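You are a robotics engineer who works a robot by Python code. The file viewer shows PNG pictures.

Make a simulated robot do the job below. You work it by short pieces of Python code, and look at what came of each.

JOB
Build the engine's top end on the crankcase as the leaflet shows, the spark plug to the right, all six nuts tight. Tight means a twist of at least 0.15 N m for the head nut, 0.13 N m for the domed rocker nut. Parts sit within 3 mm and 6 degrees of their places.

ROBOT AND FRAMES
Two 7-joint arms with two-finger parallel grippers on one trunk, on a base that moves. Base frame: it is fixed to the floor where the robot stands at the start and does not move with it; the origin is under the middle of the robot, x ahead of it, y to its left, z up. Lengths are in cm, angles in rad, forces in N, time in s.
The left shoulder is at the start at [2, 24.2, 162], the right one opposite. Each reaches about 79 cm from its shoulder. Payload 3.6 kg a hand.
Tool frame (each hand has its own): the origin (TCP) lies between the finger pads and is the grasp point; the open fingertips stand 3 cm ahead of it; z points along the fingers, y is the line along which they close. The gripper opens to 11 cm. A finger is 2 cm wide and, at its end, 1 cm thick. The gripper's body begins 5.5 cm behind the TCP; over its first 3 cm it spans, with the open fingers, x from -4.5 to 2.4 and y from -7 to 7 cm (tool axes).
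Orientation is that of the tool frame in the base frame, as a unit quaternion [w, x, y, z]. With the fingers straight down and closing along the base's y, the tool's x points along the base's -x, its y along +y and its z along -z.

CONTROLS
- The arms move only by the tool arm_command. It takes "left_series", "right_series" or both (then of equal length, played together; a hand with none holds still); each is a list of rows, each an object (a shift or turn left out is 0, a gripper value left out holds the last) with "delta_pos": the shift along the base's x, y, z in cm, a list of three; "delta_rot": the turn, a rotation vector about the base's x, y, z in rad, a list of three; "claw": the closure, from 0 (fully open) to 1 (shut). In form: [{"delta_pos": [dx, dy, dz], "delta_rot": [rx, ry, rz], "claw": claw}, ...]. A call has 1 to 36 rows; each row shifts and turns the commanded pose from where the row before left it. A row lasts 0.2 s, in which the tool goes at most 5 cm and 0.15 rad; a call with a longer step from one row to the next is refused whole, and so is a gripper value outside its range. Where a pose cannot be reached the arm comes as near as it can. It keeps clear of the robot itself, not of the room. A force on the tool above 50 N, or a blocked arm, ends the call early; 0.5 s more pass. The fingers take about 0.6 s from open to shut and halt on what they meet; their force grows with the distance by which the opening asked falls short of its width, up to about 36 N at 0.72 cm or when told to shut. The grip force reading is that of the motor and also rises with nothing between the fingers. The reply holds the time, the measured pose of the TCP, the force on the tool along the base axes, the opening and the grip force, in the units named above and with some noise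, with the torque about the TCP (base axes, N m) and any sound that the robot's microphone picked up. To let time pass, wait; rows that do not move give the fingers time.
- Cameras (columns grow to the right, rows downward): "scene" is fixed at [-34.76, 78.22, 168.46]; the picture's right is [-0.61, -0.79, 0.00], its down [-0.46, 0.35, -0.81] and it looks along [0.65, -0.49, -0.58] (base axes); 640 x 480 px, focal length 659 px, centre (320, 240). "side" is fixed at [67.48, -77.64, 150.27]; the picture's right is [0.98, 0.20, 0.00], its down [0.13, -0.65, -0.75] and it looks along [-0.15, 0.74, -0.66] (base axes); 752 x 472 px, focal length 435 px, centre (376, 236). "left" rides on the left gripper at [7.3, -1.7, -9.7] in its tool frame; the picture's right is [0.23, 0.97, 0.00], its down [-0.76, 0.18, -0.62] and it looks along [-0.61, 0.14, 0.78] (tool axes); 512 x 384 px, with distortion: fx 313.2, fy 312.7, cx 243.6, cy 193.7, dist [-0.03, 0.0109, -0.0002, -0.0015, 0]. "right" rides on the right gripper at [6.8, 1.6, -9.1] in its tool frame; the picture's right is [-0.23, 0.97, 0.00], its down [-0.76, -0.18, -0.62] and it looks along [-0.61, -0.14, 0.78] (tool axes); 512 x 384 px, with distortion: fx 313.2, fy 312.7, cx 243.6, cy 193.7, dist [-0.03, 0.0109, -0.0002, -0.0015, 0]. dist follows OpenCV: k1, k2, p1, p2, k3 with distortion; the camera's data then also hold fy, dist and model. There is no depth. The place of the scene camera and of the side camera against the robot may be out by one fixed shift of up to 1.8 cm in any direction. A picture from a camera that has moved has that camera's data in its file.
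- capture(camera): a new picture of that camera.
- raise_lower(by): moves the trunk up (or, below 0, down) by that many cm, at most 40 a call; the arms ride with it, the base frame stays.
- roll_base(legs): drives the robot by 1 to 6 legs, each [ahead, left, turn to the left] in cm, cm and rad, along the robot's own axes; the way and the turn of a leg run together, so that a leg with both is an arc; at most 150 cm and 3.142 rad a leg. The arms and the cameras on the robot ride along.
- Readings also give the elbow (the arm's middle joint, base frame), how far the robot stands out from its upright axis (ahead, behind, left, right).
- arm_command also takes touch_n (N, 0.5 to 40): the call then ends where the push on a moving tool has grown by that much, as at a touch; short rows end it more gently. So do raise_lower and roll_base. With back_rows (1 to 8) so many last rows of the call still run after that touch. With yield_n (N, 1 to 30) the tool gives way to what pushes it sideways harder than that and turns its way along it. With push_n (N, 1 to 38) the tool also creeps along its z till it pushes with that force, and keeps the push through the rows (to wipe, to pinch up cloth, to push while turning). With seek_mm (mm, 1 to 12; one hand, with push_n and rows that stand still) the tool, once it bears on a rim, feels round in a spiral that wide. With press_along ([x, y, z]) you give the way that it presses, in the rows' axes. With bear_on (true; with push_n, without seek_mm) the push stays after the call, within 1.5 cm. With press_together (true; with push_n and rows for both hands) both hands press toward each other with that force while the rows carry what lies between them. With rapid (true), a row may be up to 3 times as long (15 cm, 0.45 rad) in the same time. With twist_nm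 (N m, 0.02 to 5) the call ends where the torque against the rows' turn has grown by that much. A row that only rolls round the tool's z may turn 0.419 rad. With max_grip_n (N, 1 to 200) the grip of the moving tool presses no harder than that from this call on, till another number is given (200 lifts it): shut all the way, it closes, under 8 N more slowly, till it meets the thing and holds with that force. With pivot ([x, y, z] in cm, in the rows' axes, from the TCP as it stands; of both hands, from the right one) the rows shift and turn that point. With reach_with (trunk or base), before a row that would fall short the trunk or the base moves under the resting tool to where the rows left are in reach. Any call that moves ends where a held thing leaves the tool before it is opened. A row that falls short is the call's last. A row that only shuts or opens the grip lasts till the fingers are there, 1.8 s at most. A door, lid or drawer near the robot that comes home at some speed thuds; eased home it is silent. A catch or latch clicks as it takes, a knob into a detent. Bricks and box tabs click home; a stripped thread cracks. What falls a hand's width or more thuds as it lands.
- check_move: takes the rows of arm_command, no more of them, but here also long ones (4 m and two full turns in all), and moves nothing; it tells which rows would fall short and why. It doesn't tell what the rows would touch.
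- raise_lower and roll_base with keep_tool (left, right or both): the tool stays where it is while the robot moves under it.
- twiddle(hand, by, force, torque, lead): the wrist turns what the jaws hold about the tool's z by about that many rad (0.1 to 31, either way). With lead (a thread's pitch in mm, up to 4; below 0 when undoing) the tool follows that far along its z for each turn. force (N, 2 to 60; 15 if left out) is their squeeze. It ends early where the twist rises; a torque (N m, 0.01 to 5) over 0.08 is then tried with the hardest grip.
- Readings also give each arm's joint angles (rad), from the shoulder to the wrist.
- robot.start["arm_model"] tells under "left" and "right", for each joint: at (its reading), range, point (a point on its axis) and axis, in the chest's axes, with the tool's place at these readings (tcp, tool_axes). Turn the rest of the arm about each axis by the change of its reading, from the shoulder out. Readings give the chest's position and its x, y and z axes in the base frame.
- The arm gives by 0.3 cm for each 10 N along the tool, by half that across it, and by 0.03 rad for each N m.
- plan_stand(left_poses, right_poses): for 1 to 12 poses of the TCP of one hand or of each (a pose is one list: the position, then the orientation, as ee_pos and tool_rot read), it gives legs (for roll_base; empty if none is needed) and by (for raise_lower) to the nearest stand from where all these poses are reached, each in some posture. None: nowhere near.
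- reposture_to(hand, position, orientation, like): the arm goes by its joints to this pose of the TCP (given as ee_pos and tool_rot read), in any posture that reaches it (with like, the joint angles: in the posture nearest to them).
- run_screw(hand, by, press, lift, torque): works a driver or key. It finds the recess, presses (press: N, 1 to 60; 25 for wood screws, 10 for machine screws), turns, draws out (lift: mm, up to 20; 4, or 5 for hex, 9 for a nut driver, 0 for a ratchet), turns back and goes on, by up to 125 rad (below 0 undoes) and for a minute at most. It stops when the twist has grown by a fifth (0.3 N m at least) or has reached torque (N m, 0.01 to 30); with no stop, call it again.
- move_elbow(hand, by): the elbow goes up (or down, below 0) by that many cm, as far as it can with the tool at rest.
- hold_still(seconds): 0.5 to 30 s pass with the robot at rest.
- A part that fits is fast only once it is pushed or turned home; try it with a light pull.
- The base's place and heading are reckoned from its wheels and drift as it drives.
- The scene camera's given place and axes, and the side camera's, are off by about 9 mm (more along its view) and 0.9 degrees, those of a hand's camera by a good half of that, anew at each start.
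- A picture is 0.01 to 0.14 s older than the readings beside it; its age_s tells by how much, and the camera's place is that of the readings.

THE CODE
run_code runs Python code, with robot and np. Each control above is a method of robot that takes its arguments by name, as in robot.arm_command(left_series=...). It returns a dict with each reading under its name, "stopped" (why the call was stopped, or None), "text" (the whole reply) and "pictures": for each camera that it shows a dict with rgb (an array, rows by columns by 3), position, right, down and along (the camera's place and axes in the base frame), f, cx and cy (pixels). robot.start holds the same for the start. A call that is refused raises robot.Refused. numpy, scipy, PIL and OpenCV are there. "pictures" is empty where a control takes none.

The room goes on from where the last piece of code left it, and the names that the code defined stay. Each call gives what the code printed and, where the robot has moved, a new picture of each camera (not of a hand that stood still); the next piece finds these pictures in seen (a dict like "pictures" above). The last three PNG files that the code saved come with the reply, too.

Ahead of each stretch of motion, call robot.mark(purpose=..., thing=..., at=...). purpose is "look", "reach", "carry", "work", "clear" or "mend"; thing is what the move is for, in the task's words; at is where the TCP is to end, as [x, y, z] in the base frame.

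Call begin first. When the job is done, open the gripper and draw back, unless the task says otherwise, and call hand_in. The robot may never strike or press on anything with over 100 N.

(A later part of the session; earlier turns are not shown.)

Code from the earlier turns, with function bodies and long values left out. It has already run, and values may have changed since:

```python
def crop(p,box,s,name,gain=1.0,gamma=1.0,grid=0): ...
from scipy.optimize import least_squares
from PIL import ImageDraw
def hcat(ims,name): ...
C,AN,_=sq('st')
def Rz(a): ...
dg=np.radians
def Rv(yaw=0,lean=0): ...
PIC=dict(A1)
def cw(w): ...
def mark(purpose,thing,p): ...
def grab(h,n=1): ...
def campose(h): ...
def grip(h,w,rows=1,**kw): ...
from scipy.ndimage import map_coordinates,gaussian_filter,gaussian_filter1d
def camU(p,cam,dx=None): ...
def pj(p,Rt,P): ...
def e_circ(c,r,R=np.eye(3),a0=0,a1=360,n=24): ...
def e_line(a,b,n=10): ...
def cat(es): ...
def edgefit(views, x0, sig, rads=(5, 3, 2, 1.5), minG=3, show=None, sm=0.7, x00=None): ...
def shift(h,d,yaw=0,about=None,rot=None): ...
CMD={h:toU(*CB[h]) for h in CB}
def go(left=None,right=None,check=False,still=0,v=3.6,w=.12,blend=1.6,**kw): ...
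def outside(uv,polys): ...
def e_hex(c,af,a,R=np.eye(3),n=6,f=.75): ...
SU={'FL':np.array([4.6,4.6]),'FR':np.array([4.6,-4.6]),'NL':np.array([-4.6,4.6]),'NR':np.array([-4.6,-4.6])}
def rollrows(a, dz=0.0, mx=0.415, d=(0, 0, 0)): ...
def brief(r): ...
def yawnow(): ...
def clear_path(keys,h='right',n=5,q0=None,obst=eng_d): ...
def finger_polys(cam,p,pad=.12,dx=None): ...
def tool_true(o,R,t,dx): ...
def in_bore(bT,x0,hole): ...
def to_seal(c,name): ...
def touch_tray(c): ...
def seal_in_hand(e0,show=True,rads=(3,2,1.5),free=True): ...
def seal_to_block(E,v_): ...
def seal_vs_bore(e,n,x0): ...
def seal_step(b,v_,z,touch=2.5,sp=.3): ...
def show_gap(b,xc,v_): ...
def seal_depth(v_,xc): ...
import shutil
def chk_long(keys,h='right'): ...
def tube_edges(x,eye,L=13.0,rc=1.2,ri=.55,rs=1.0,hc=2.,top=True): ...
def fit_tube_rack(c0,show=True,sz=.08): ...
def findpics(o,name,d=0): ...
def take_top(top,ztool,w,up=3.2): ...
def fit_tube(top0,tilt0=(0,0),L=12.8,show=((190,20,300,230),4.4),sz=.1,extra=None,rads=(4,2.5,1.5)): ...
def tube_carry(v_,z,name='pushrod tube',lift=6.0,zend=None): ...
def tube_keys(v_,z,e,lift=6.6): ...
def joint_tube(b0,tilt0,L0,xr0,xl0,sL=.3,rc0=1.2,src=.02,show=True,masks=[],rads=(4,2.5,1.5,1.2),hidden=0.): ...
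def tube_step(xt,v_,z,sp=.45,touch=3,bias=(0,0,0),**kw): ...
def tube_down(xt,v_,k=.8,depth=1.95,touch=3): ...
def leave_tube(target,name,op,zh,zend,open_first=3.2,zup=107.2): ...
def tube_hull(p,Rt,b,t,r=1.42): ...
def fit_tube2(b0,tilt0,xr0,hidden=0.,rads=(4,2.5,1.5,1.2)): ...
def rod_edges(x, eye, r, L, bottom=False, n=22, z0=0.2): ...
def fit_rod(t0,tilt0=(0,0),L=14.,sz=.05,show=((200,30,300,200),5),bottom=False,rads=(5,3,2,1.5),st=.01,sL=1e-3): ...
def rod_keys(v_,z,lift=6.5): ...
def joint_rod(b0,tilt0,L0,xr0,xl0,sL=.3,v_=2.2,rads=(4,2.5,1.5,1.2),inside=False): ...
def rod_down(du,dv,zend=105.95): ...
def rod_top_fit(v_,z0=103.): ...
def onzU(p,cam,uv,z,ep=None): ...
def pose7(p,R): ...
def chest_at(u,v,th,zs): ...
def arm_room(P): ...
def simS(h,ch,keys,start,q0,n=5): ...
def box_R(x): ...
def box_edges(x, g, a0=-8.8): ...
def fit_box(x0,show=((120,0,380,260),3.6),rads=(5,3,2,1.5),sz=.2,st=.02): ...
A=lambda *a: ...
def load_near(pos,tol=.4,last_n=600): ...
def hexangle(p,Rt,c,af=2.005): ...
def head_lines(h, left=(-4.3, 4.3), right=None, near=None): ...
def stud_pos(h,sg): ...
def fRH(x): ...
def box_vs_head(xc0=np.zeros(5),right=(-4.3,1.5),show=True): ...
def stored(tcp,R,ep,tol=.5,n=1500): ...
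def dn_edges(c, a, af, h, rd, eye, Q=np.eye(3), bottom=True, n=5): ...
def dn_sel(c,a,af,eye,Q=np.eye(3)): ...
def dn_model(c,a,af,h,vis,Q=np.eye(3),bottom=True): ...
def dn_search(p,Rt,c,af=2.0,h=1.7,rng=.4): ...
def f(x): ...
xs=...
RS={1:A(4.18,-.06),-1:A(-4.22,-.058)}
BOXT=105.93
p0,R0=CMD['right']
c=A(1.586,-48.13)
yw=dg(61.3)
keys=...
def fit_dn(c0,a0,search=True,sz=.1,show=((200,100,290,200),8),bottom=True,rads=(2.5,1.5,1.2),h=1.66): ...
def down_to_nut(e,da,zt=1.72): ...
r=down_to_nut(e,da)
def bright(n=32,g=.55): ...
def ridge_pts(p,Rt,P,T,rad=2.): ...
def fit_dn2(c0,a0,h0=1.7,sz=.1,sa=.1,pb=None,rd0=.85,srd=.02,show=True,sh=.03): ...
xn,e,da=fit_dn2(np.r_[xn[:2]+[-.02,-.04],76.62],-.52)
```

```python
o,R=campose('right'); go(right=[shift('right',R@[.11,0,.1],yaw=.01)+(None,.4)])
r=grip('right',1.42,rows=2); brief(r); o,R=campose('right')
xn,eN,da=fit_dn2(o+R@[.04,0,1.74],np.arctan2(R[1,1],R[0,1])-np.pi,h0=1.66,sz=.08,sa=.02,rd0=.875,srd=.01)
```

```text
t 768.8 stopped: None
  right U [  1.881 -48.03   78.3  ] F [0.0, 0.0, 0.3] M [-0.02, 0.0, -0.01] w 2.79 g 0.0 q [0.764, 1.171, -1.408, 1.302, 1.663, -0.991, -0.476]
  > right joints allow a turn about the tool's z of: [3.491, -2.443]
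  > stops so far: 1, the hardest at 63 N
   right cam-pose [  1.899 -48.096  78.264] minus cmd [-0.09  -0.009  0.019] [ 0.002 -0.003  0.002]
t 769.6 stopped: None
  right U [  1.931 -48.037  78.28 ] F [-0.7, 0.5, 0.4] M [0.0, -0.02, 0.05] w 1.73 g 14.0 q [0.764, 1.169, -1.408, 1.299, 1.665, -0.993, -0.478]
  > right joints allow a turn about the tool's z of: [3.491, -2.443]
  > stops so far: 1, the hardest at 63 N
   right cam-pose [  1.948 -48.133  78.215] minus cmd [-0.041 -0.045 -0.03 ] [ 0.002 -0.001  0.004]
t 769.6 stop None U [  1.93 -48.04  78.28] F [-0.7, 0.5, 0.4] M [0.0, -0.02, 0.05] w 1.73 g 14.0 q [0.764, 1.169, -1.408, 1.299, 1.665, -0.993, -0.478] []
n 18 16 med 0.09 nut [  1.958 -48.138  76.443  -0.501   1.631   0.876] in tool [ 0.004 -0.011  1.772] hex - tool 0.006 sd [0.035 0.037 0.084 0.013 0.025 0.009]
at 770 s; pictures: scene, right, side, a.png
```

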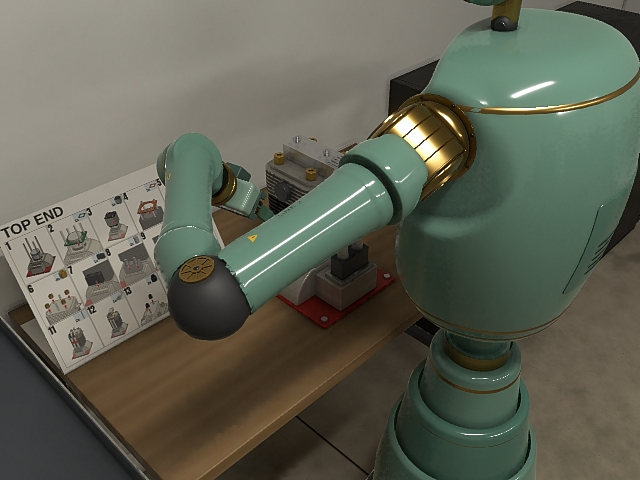

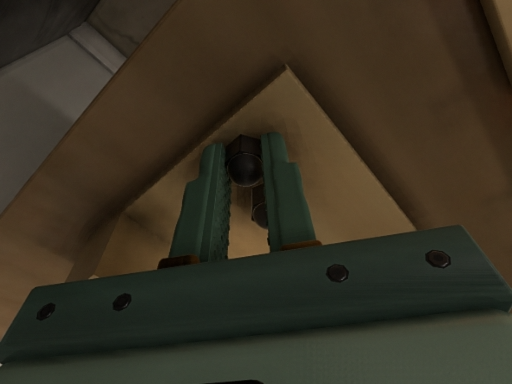

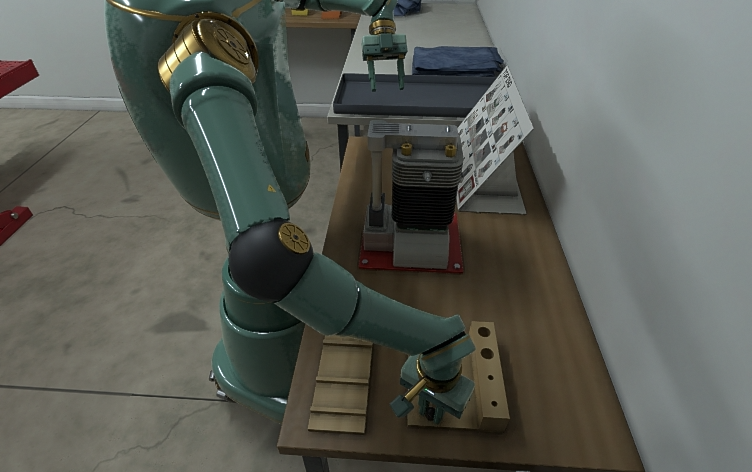

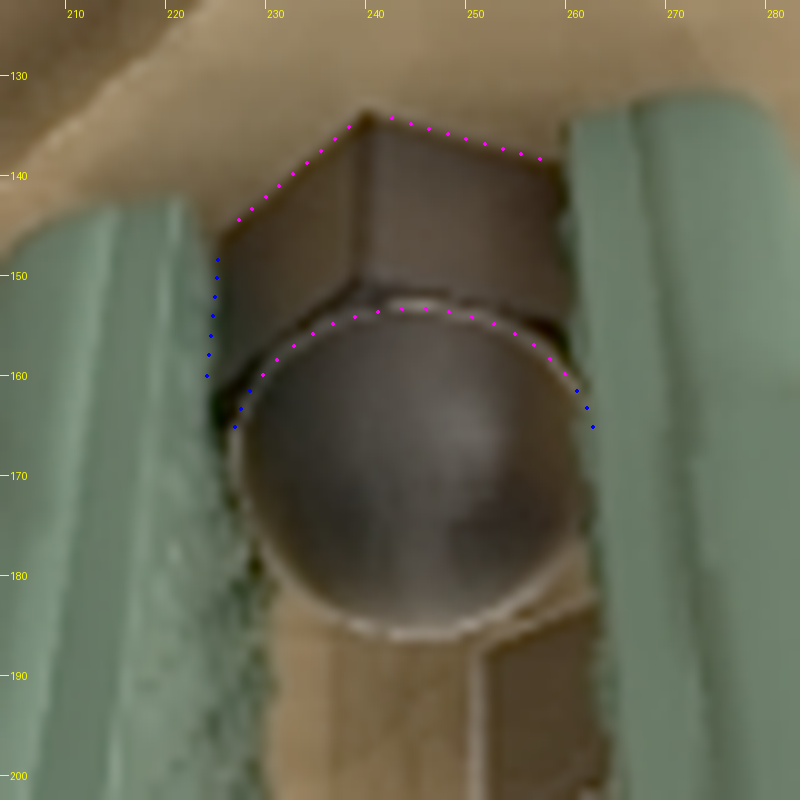

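```python
eN=A(.03,-.01,1.73); HN=1.65
def nut_to_stud(sg,yaw,z=111.2):
    s=RS[sg]; p0,R0=CMD['right']; y0=np.arctan2(-R0[1,0],-R0[0,0]); y0+=2*np.pi*(y0<-1); mix=lambda t:Rv(y0+(yaw-y0)*t)
    keys=[(p0+[0,0,5],R0,None,2.6),([p0[0],p0[1]+5,94],mix(.15)),([p0[0]*.6+s[0]*.2+1,-30,106],mix(.42)),([s[0]*.6+1,s[1]-13,z+2.4],mix(.72)),([s[0],s[1]-1,z+1.8],mix(.97)),([s[0],s[1],z],Rv(yaw),None,1.4)]
    clear_path(keys); r=go(right=keys,check=True,w=.14)
    if 'every row' in r['text']:
        mark('carry','domed rocker nut',[s[0],s[1],109.8]); r=go(right=keys,still=2,w=.14); brief(r); grab('right',16); grab('left',12)
    return r
r=nut_to_stud(1,dg(235))
crop(PIC['right'],(40,0,480,280),3.4,'a.png',1.5,.85,10); crop(PIC['left'],(190,190,320,262),8,'b.png',1.6,.9,10)
```

```text
[  2.  -48.1  83.2] e 0.00 [ 0.83  1.27 -1.39  1.45  1.69 -1.1  -0.39] el [-21. -54. 120.] room fore/wrist/body/cam [31.3 30.4 30.8 39.5]
[  2.  -43.1  94. ] e 0.00 [ 0.99  1.41 -1.32  1.8   1.78 -1.44 -0.53] el [-22. -55. 124.] room fore/wrist/body/cam [28.8 27.9 26.1 36. ]
[  3. -30. 106.] e 0.00 [ 1.29  1.2  -1.25  2.03  2.1  -1.98 -0.72] el [-16. -52. 124.] room fore/wrist/body/cam [25.7 24.8 16.6 27.1]
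[  3.5 -13.1 113.6] e 0.00 [ 1.53  0.69 -1.27  1.91  2.39 -2.28 -1.06] el [ -5. -40. 126.] room fore/wrist/body/cam [24.1 23.2 13.2 18.9]
[  4.2  -1.1 113. ] e 0.00 [ 1.44  0.28 -1.17  1.63  2.35 -2.48 -1.61] el [ -2. -28. 123.] room fore/wrist/body/cam [19.4 19.6 11.4 14.8]
[  4.2  -0.1 111.2] e 0.00 [ 1.38  0.24 -1.14  1.61  2.29 -2.5  -1.7 ] el [ -3. -27. 121.] room fore/wrist/body/cam [17.3 17.8  9.6 13.4]
26 rows: every row is in reach
t 775.2 stopped: None
  right U [  3.975  -0.049 111.27 ] F [-0.1, -0.7, -0.6] M [-0.01, -0.01, -0.05] w 1.73 g 14.4 q [1.422, 0.262, -1.206, 1.62, 2.272, -2.41, -1.742]
  > right joints allow a turn about the tool's z of: [5.76, -1.571]
  > stops so far: 1, the hardest at 63 N
   right cam-pose [  4.057  -0.051 111.256] minus cmd [-0.123  0.009  0.056] [-0.003 -0.    -0.004]
t 775.2 stop None U [  3.98  -0.05 111.27] F [-0.1, -0.7, -0.6] M [-0.01, -0.01, -0.05] w 1.73 g 14.4 q [1.422, 0.262, -1.206, 1.62, 2.272, -2.41, -1.742] []
at 775 s; pictures: scene, right, side, a.png, b.png
```

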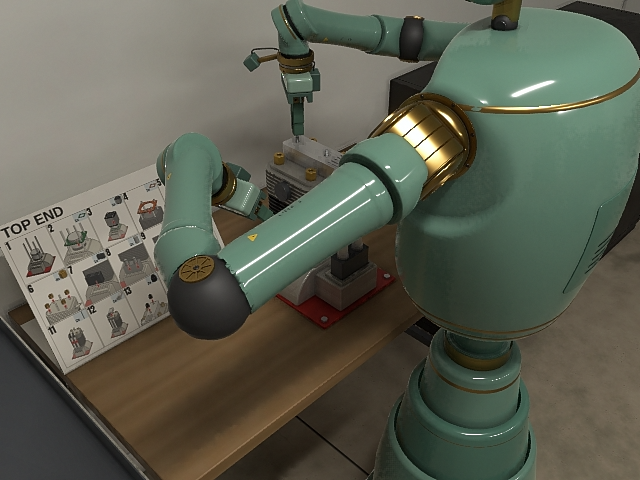

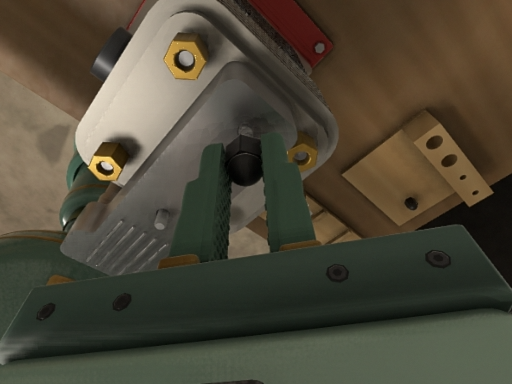

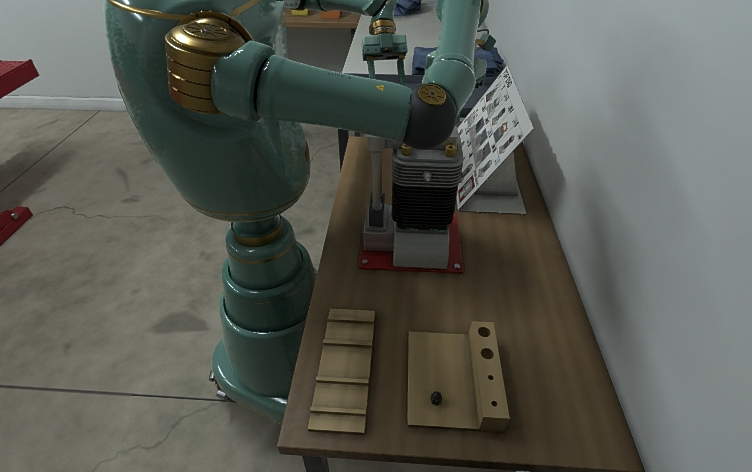

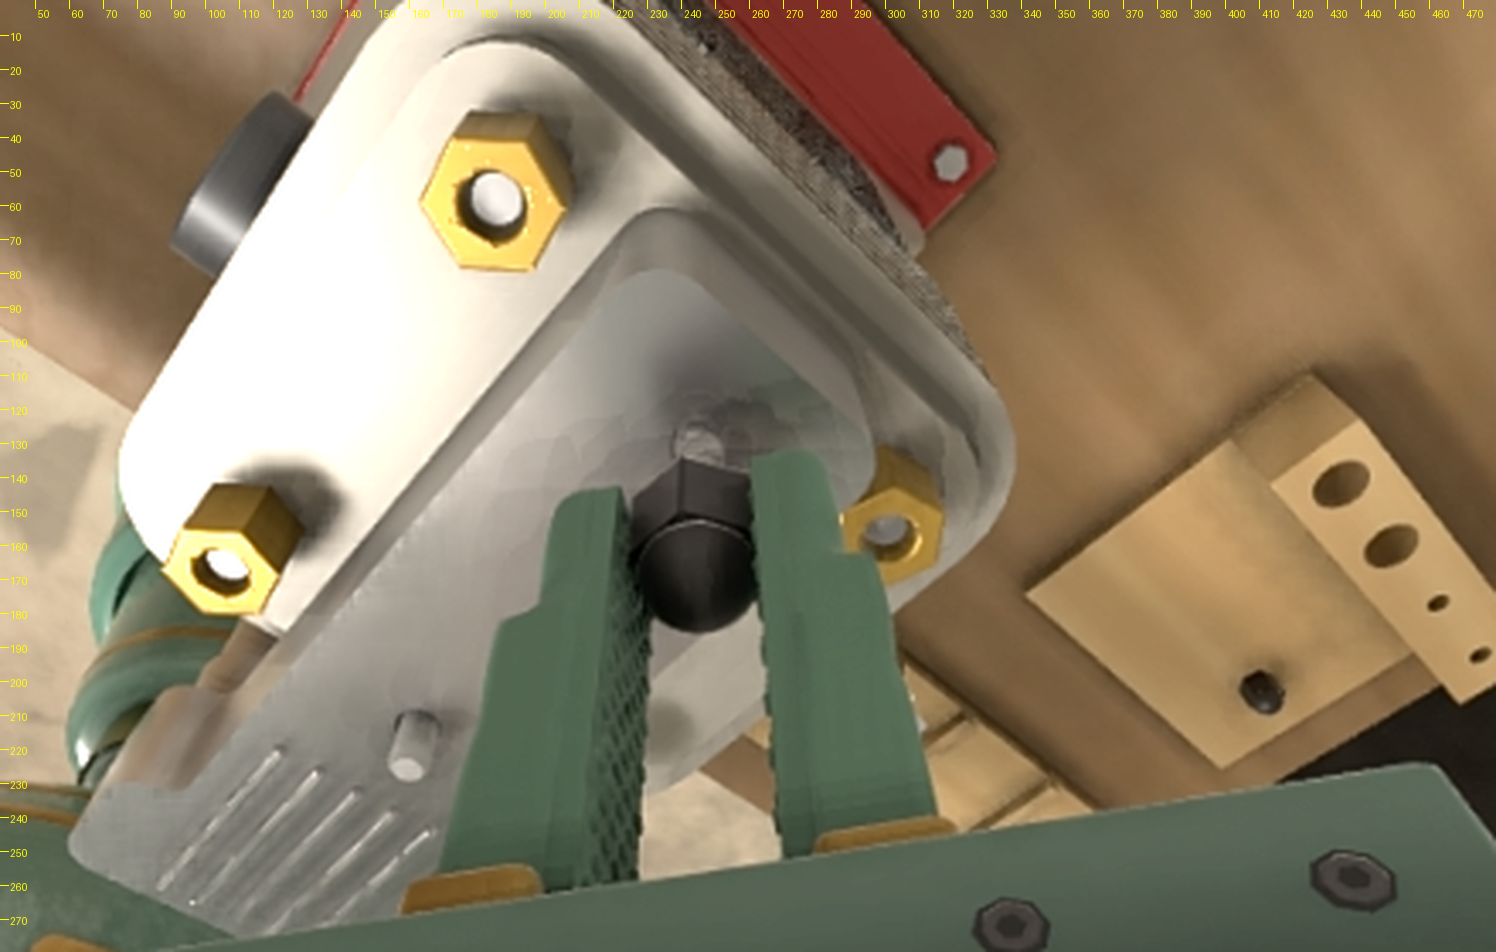

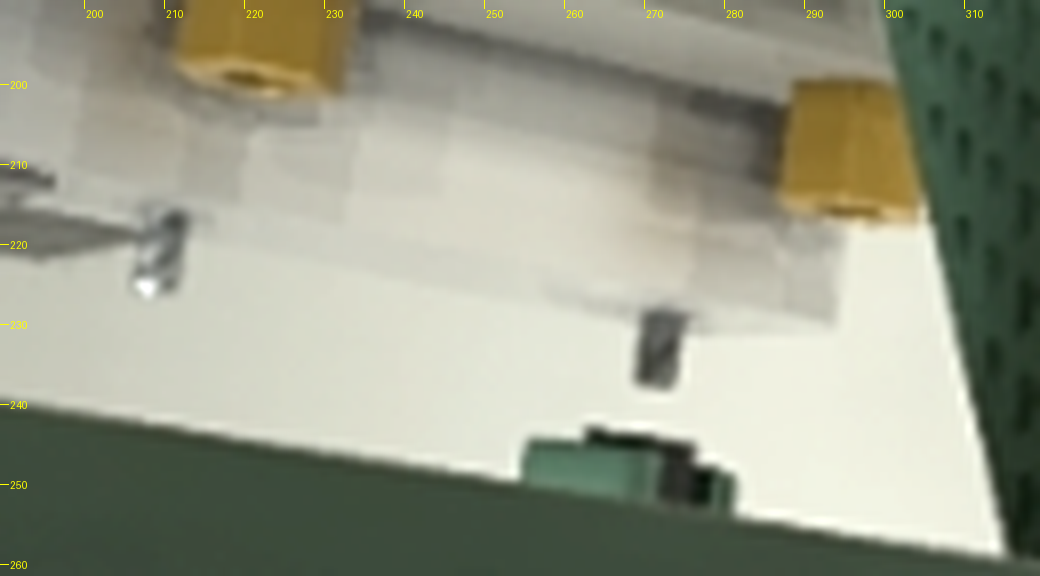

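```python
HEXA={'NL':xs[7],'NR':xs[8]}
p=PIC['right']; Rt=camU(p,'right')
for k in ('FL','FR'):
    c_,a_=hexangle(p,Rt,[SU[k][0],SU[k][1],104.6]); HEXA[k]=a_; print(k,c_,a_)
def cam_on_brass(which,x0=None,free=(),studs=(),show=((70,20,330,240),4.6),rads=(4,2.5,1.5,1.2)):
    p=PIC['right']; fp=finger_polys('right',p,.1)+[[(0,283),(512,215),(512,384),(0,384)]]+[[(222,130),(262,130),(262,190),(222,190)]]
    x0=np.r_[np.zeros(6) if x0 is None else x0,[HEXA[k] for k in which]]; eye=camU(p,'right')[1]
    def mod(x):
        es=[]
        for i,k in enumerate(which): c=A(SU[k][0],SU[k][1],104.6); es+=[e_hex(c,2.005,x[6+i],n=5),e_circ(c,.525,n=16)]
        for sg in studs:
            s=np.r_[RS[sg],0]; a=np.degrees(np.arctan2(eye[1]-s[1],eye[0]-s[0])); es+=[e_circ(s+[0,0,107.02],.396,a0=a+110,a1=a+250,n=9)]
        return cat(es)
    Rt0=camU(p,'right',x0[:6]); P=mod(x0)[0]; uv=pj(p,Rt0,P)
    bx=[pj(p,Rt0,np.array([[a,b-.06,BOXT] for a,b in ((-9.3,2.8),(6.3,2.8),(6.3,-2.8),(-9.3,-2.8))]))]
    m=outside(uv,fp)&(uv[:,1]>3)&(outside(uv,bx)|(P[:,2]>106))
    x,sd=edgefit([(p,lambda x:(camU(p,'right',x[:6]),)+tuple(a[m] for a in mod(x)))],x0,[.25,.25,.25,.003,.003,.01]+[.15 if k in free else .01 for k in which],rads=rads,minG=1.5,show=[show] if show else None)
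    for i,k in enumerate(which):
        if k in free: HEXA[k]=x[6+i]
    o,R=campose('right'); o2,R2=tool_true(o,R,eye,x[:6]); print('cam',x[:6],'sd',sd[:6],'tcp',o2,'axis',R2[:,2]); return x[:6],o2,R2
xc6,o2,R2=cam_on_brass(['FL','NL','FR'],free=('FL','FR'),studs=(-1,),rads=(5,3,2,1.2))
nb=o2+R2@(eN+[0,0,HN]); print('nut bottom',nb,'err',nb[:2]-RS[1],HEXA)
Rl=camU(PIC['left'],'left'); print(pj(PIC['left'],Rl,np.array([np.r_[RS[1],107.],nb,np.r_[RS[1],nb[2]]])))
shutil.copy('a.png','b.png'); o,R=campose('right'); xn,e,da=fit_dn2(o+R@eN,np.arctan2(R[1,1],R[0,1])-np.pi,h0=1.65,sz=.05,sa=.02,rd0=.875,srd=.01)
```

```text
FL [  4.55   4.75 104.6 ] -0.3665191429188092
FR [  4.65  -4.45 104.6 ] 0.20943951023931956
fit: n 127 med|r| 0.35 px
cam [ 0.075 -0.234  0.009  0.     0.001 -0.011] sd [0.031 0.045 0.035 0.002 0.002 0.001] tcp [  4.063  -0.211 111.267] axis [-0.001 -0.003 -1.   ]
nut bottom [  4.07   -0.191 107.887] err [-0.11  -0.131] {'NL': np.float64(-0.3913026029943497), 'NR': np.float64(-0.23021561558752457), 'FL': np.float64(-0.35222952617694336), 'FR': np.float64(0.2020324459379712)}
[[271.404 237.222]
 [269.233 243.972]
 [270.464 244.125]]
n 18 16 med 0.11 nut [  4.054  -0.042 109.501  -3.764   1.594   0.874] in tool [ 0.01  -0.011  1.755] hex - tool -0.008 sd [0.028 0.025 0.058 0.014 0.026 0.009]
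at 775 s; pictures: b.png, a.png
```

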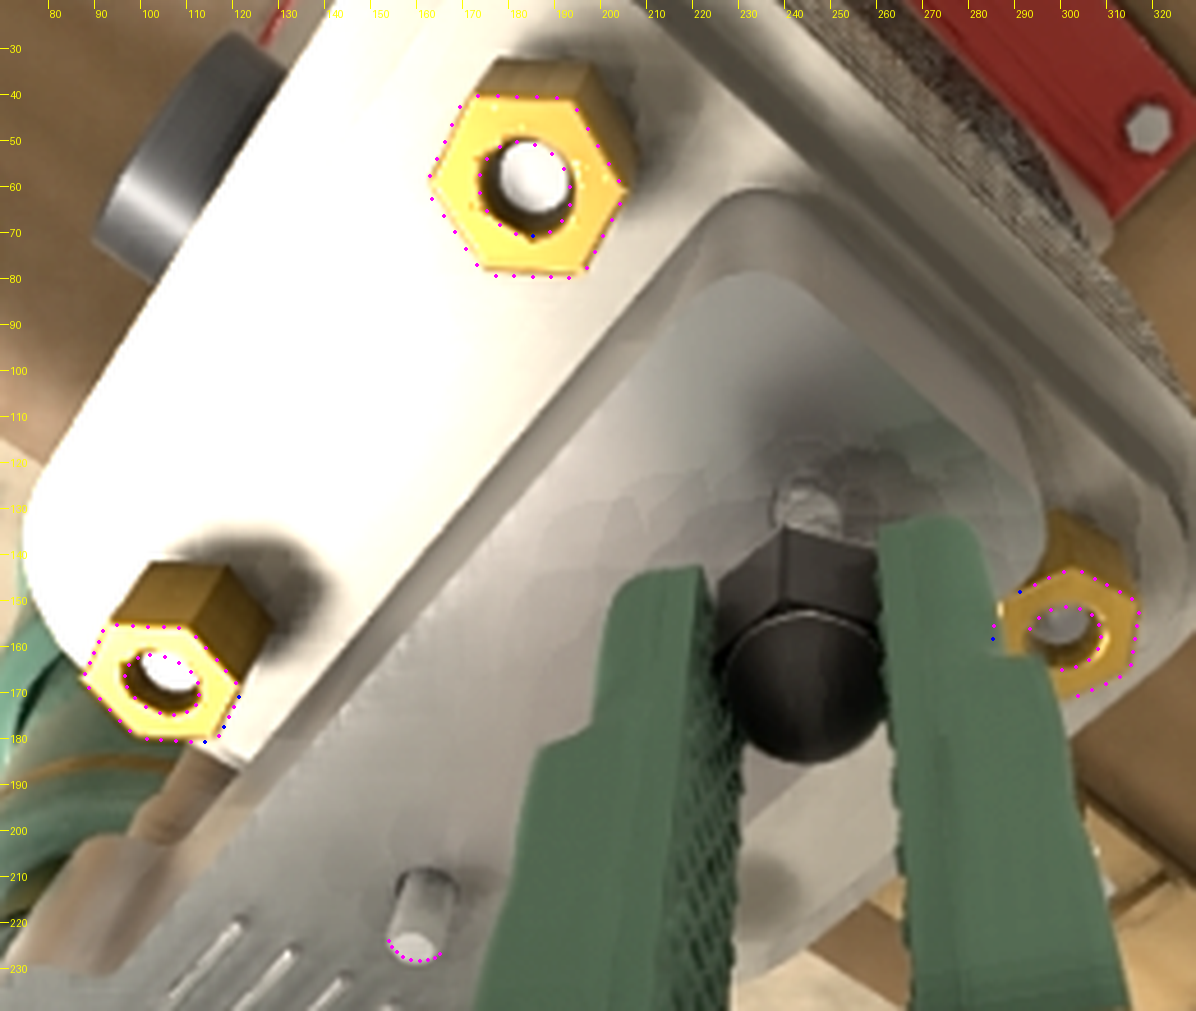

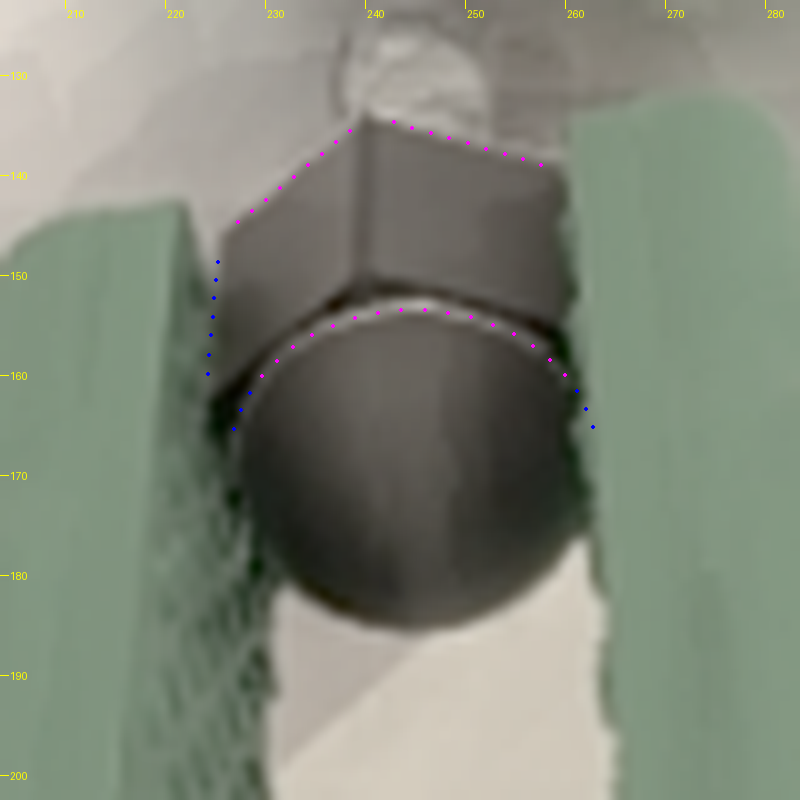

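```python
def nut_check(sg,which,xc6,**k):
    grab('right',16); grab('left',16); xc6,o2,R2=cam_on_brass(which,xc6,**k); nb=o2+R2@(eN+[0,0,HN]); print('nut bottom',nb,'err',nb[:2]-RS[sg])
    Rl=camU(PIC['left'],'left'); uv=pj(PIC['left'],Rl,np.array([np.r_[RS[sg],107.],nb,np.r_[RS[sg],nb[2]]])); print(uv)
    c=uv[0].astype(int); crop(PIC['left'],(c[0]-22,c[1]-16,c[0]+22,c[1]+16),16,'b.png',1.6,.9,5); return xc6,nb
r=go(right=[shift('right',[.10,.12,-.55])+(None,.3)],touch_n=3,still=2)
xc6,nb=nut_check(1,['FL','NL','FR'],xc6,studs=(-1,))
```

```text
t 776.6 stopped: None
  right U [  4.086   0.25  110.74 ] F [0.7, -0.2, 0.3] M [-0.03, -0.03, 0.02] w 1.73 g 14.1 q [1.408, 0.255, -1.203, 1.609, 2.253, -2.407, -1.751]
  > right joints allow a turn about the tool's z of: [5.76, -1.571]
  > stops so far: 1, the hardest at 63 N
   right cam-pose [  4.232   0.225 110.681] minus cmd [-0.048  0.165  0.031] [-0.006 -0.001 -0.003]
fit: n 125 med|r| 0.32 px
cam [ 0.043 -0.303  0.038  0.001  0.001 -0.013] sd [0.029 0.042 0.035 0.002 0.002 0.001] tcp [  4.188   0.009 110.724] axis [-0.    -0.005 -1.   ]
nut bottom [  4.196   0.023 107.343] err [0.016 0.083]
[[271.361 237.206]
 [271.408 239.895]
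 [270.998 239.872]]
at 777 s; pictures: scene, right, side, a.png, b.png
```

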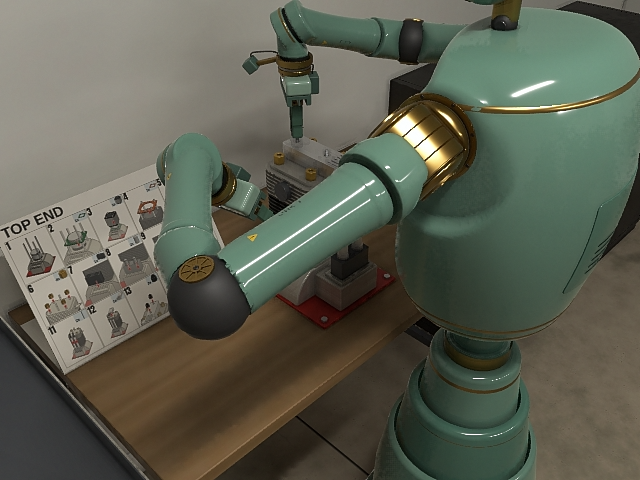

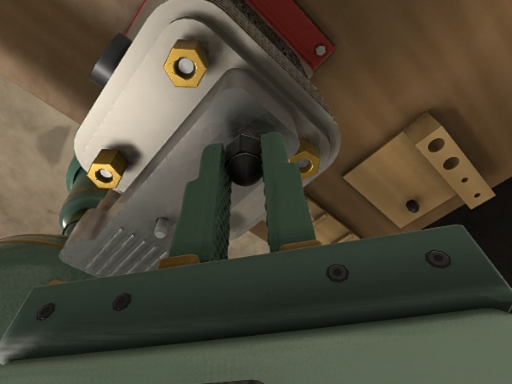

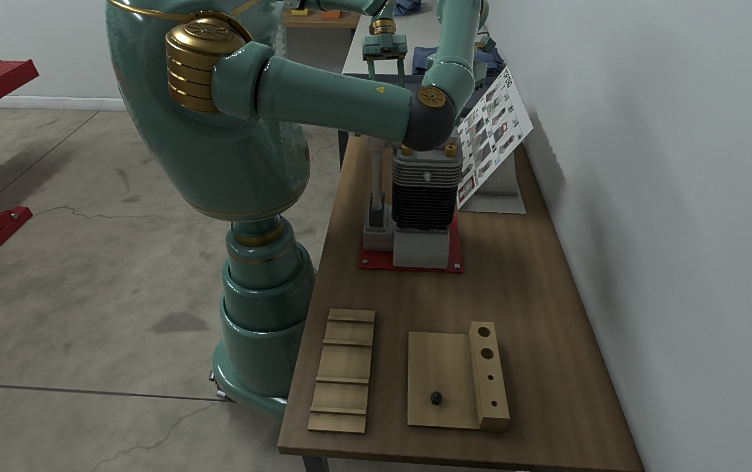

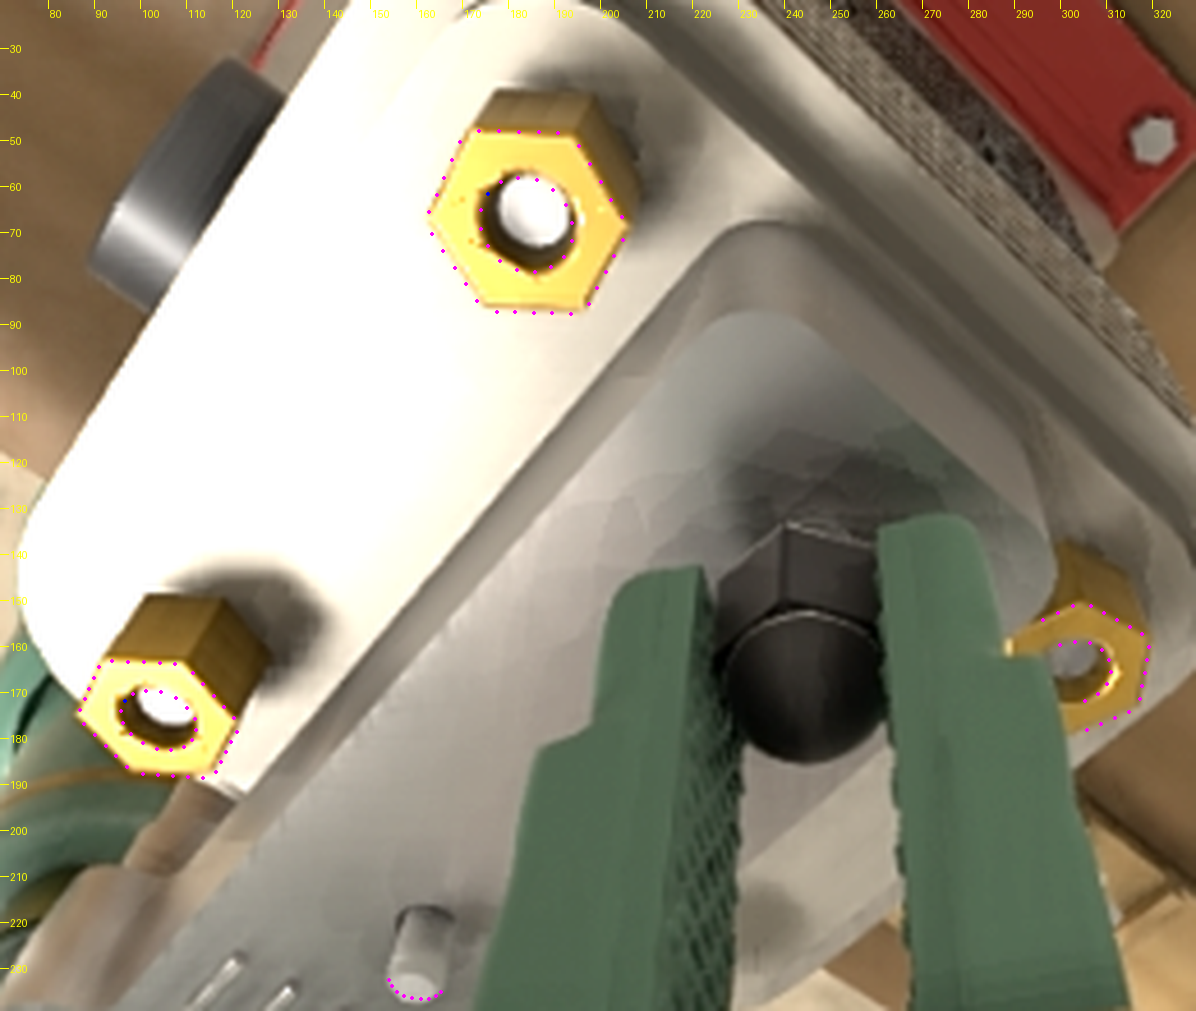

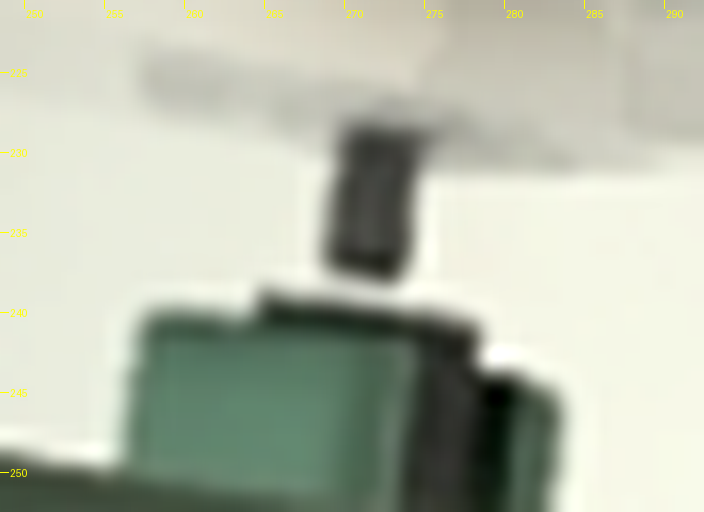

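```python
def nut_down(d,depth=1.3,touch=3):
    tg=shift('right',[d[0],d[1],0]); z0=campose('right')[0][2]
    r=go(right=[(tg[0],tg[1],None,.1),(tg[0]-[0,0,depth],tg[1],None,.09)],blend=.02,touch_n=touch); brief(r); return r
r=nut_down((-.01,-.055))
xc6,nb=nut_check(1,['FL','NL','FR'],xc6,studs=(-1,),show=None)
```

```text
t 779.7 stopped: stopped in row 13 (right hand): the force on the tool changed by as much as was asked; the commanded pose now lies on the row's line, as far along as the tool got
  right U [  4.077   0.109 109.69 ] F [0.0, -1.0, -2.2] M [-0.04, 0.07, 0.02] w 1.73 g 14.3 q [1.382, 0.258, -1.201, 1.613, 2.225, -2.4, -1.763]
  > right joints allow a turn about the tool's z of: [5.76, -1.396]
  > stops so far: 1, the hardest at 63 N
  > stopped in row 13 (right hand): the force on the tool changed by as much as was asked; the commanded pose now lies on the row's line, as far along as the tool got
   right cam-pose [  4.124  -0.015 109.793] minus cmd [-0.146 -0.02   0.443] [-0.004  0.001 -0.004]
  cmd reset to [  4.27    0.005 109.742]
t 779.7 stop stopped in row 13 (right hand): the force on the tool changed by as much as was asked; the commanded pose now lies on the row's line, as far along as the tool got U [  4.08   0.11 109.69] F [0.0, -1.0, -2.2] M [-0.04, 0.07, 0.02] w 1.73 g 14.3 q [1.382, 0.258, -1.201, 1.613, 2.225, -2.4, -1.763] []
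fit: n 124 med|r| 0.39 px
cam [ 0.114 -0.206 -0.017  0.001  0.002 -0.011] sd [0.027 0.04  0.034 0.002 0.002 0.001] tcp [  4.158  -0.149 109.785] axis [-0.003 -0.004 -1.   ]
nut bottom [  4.159  -0.132 106.405] err [-0.021 -0.072]
[[271.569 237.186]
 [271.791 232.569]
 [272.194 232.587]]
at 780 s; pictures: scene, right, side, b.png
```

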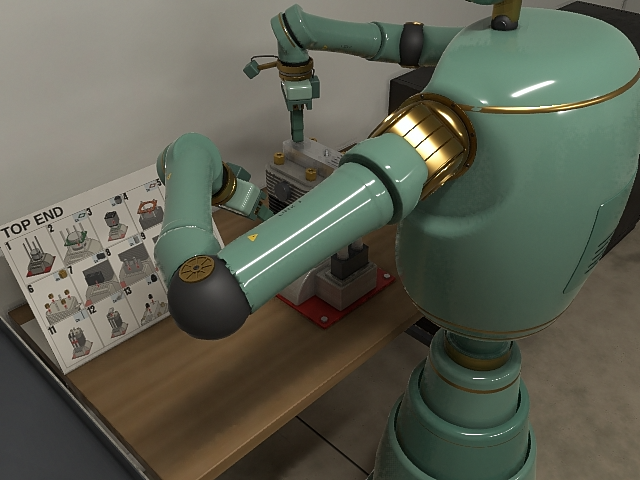

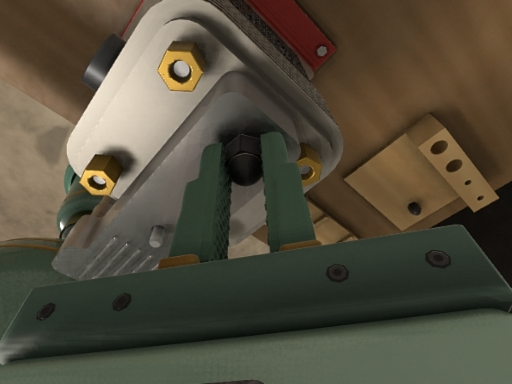

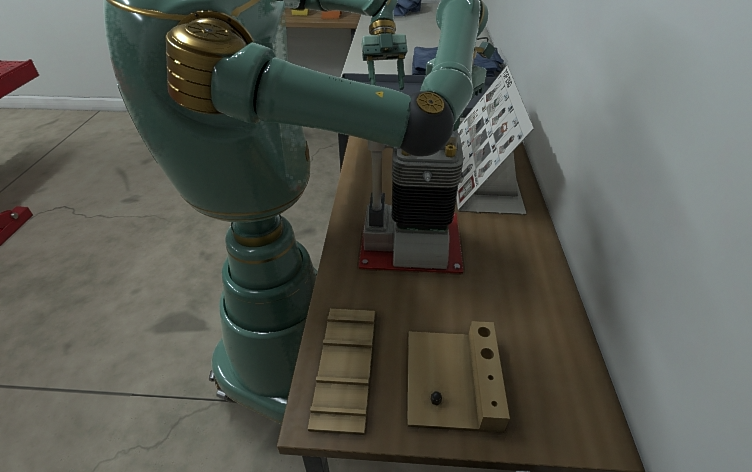

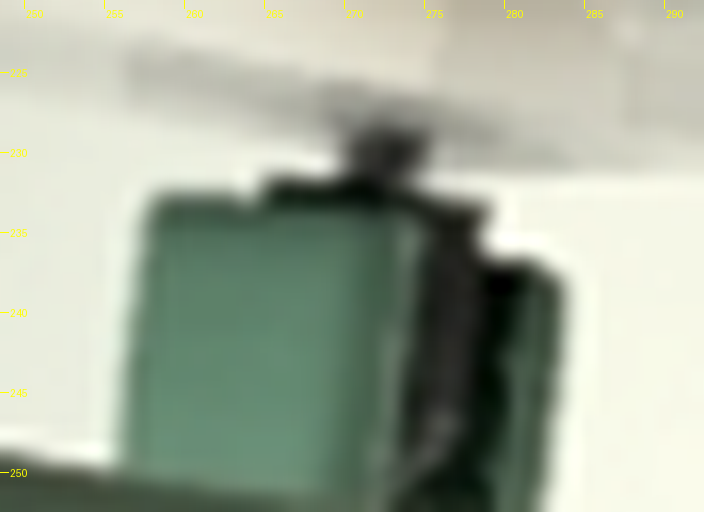

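```python
def stroke2(a,pitch=.14,mx=.415,tw=.1,d=(0,0,0)):
    return brief(robot.arm_command(right_series=rollrows(a,-pitch*a/(2*np.pi),mx,d),twist_nm=tw))
mark('work','domed rocker nut',[4.18,-.06,109.3])
r=stroke2(4.05,mx=.33,d=(.01,.04,-.07)); grab('right',8); grab('left',16); print(campose('right')[0])
c=(271,237); crop(PIC['left'],(c[0]-22,c[1]-16,c[0]+22,c[1]+16),16,'b.png',1.6,.9,5)
```

```text
t 782.9 stop None U [  4.17   0.01 109.68] F [1.6, 1.3, 2.1] M [0.06, 0.0, -0.01] w 1.73 g 14.1 q [1.962, 0.258, -1.95, 1.62, 2.309, -1.513, 1.803] []
[  4.26    0.058 109.699]
at 783 s; pictures: scene, right, side, b.png
```

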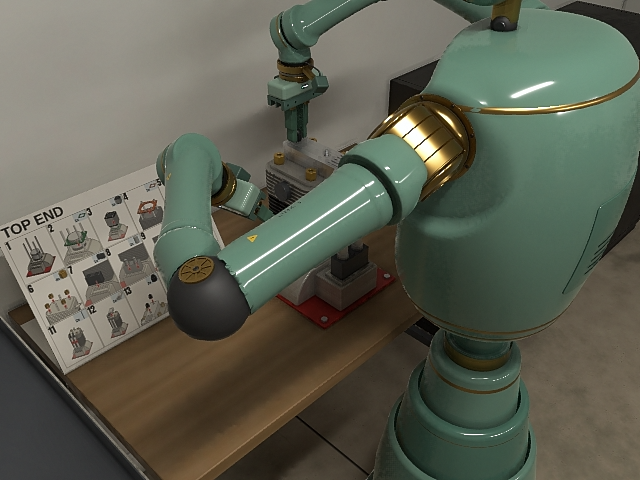

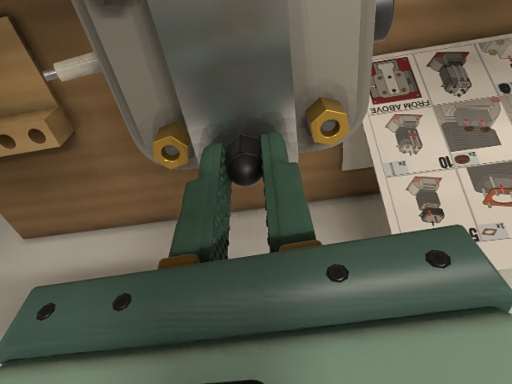

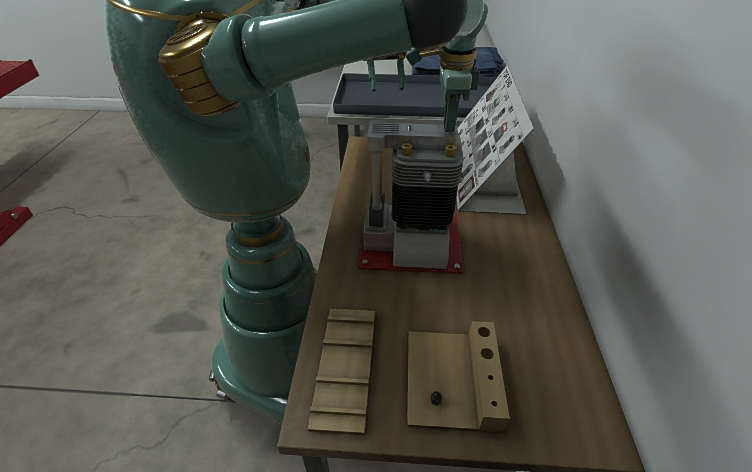

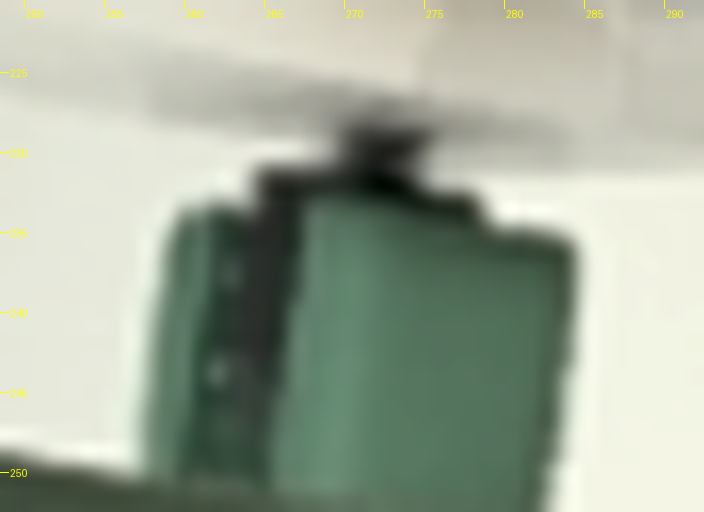

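```python
def regrip2(a,wo=2.65,wc=1.45,d=(0,0,0)):
    rows=[dict(delta_pos=[0,0,0],claw=cw(wo))]+rollrows(-a,0,d=d)
    if wc: rows+=[dict(delta_pos=[0,0,0],claw=cw(wc))]
    return brief(robot.arm_command(right_series=rows))
def relief(r,k=(.012,.012,.022)):
    F=Rz(-AN)@np.array(r['right_force']); return np.clip(F*k,-.08,.08)*(abs(F)>1.)
def gap_pic(c=(271,237)): grab('left',12); return crop(PIC['left'],(c[0]-18,c[1]-14,c[0]+18,c[1]+8),12,None,1.6,.9,5)
ims=[]
for i in range(3):
    r=regrip2(4*np.pi/3,d=relief(r))
    if r['stopped'] or abs(r['right_gripper_width']-1.73)>.12: break
    r=stroke2(4*np.pi/3,d=relief(r)); ims.append(gap_pic())
    if r['stopped']: break
hcat(ims,'b.png')
```

```text
t 786.6 stop None U [  4.17   0.06 109.66] F [0.7, 1.6, 1.4] M [0.06, -0.01, -0.02] w 1.73 g 13.9 q [1.367, 0.253, -1.178, 1.618, 2.222, -2.423, -1.897] []
t 789.4 stop None U [  4.08   0.03 109.63] F [-2.3, -3.3, 1.5] M [-0.02, -0.03, -0.02] w 1.73 g 14.2 q [1.96, 0.253, -1.957, 1.613, 2.313, -1.51, 1.803] []
t 793.8 stop None U [  4.13   0.05 109.63] F [0.9, 1.2, 1.3] M [-0.05, 0.04, 0.0] w 1.76 g 14.3 q [1.381, 0.262, -1.204, 1.618, 2.21, -2.382, -1.922] []
t 796.6 stop None U [  4.07   0.09 109.41] F [-0.1, -0.2, 2.6] M [0.0, -0.02, 0.04] w 1.76 g 14.7 q [1.965, 0.255, -1.958, 1.616, 2.318, -1.504, 1.798] []
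t 800.5 stop None U [  4.12   0.09 109.44] F [-0.8, 0.0, 1.7] M [-0.02, -0.01, 0.0] w 1.76 g 14.5 q [1.381, 0.26, -1.203, 1.613, 2.215, -2.384, -1.92] []
t 803.3 stop None U [  4.12  -0.04 109.36] F [-0.1, -0.2, 0.1] M [-0.02, 0.0, 0.03] w 1.76 g 14.5 q [1.974, 0.25, -1.977, 1.618, 2.316, -1.484, 1.791] []
at 803 s; pictures: scene, side, b.png
```

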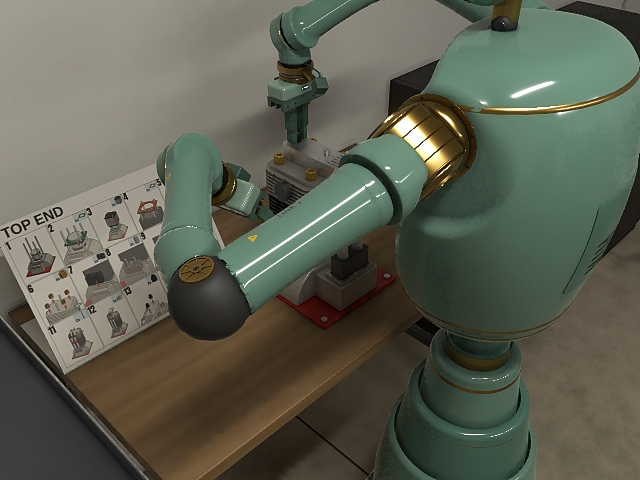

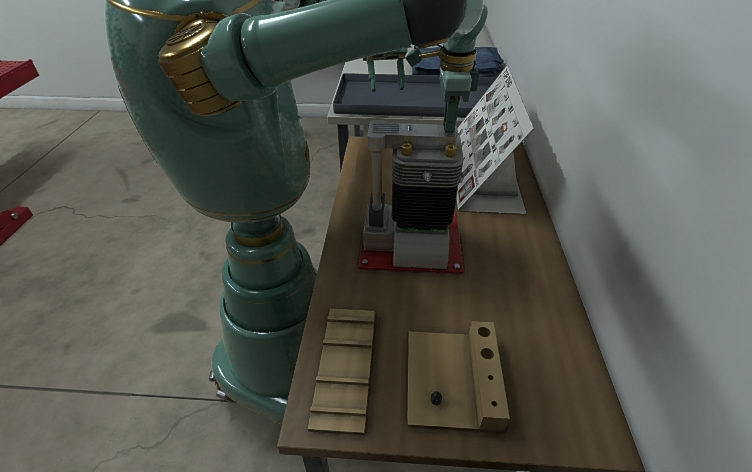

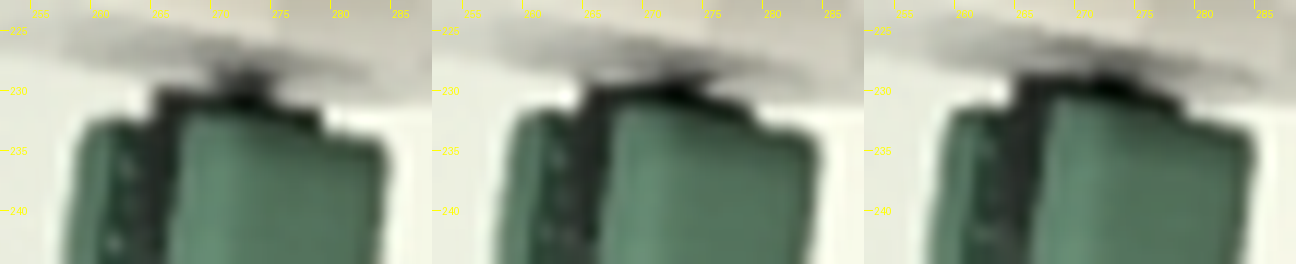

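```python
def snug(a=4.18,step=.12,tq=.15,pitch=.15,d=(0,0,0)):
    n=int(np.ceil(a/step)); dd=Rz(AN)@(np.array(d,float)+[0,0,-pitch*a/(2*np.pi)]); ya=yawnow()
    r=brief(robot.arm_command(right_series=[dict(delta_pos=[round(float(q/n),5) for q in dd],delta_rot=[0,0,round(-a/n,5)])]*n,twist_nm=tq)); yb=yawnow(); print('turned %.3f'%((ya-yb+1)%(2*np.pi)-1)); return r
r=regrip2(4*np.pi/3,wc=1.1,d=relief(r))
r=snug(d=relief(r)); gap_pic().save('b.png')
```

```text
t 807.6 stop None U [  4.1    0.13 109.2 ] F [-1.1, -0.1, -0.5] M [-0.03, 0.01, -0.01] w 1.7 g 30.8 q [1.374, 0.26, -1.197, 1.618, 2.208, -2.388, -1.916] []
t 814.9 stop None U [  4.06   0.07 109.24] F [-2.6, -1.6, -1.4] M [0.05, -0.06, 0.01] w 1.7 g 30.5 q [1.963, 0.253, -1.967, 1.614, 2.314, -1.492, 1.782] []
turned 4.185
at 815 s; pictures: scene, side, b.png
```

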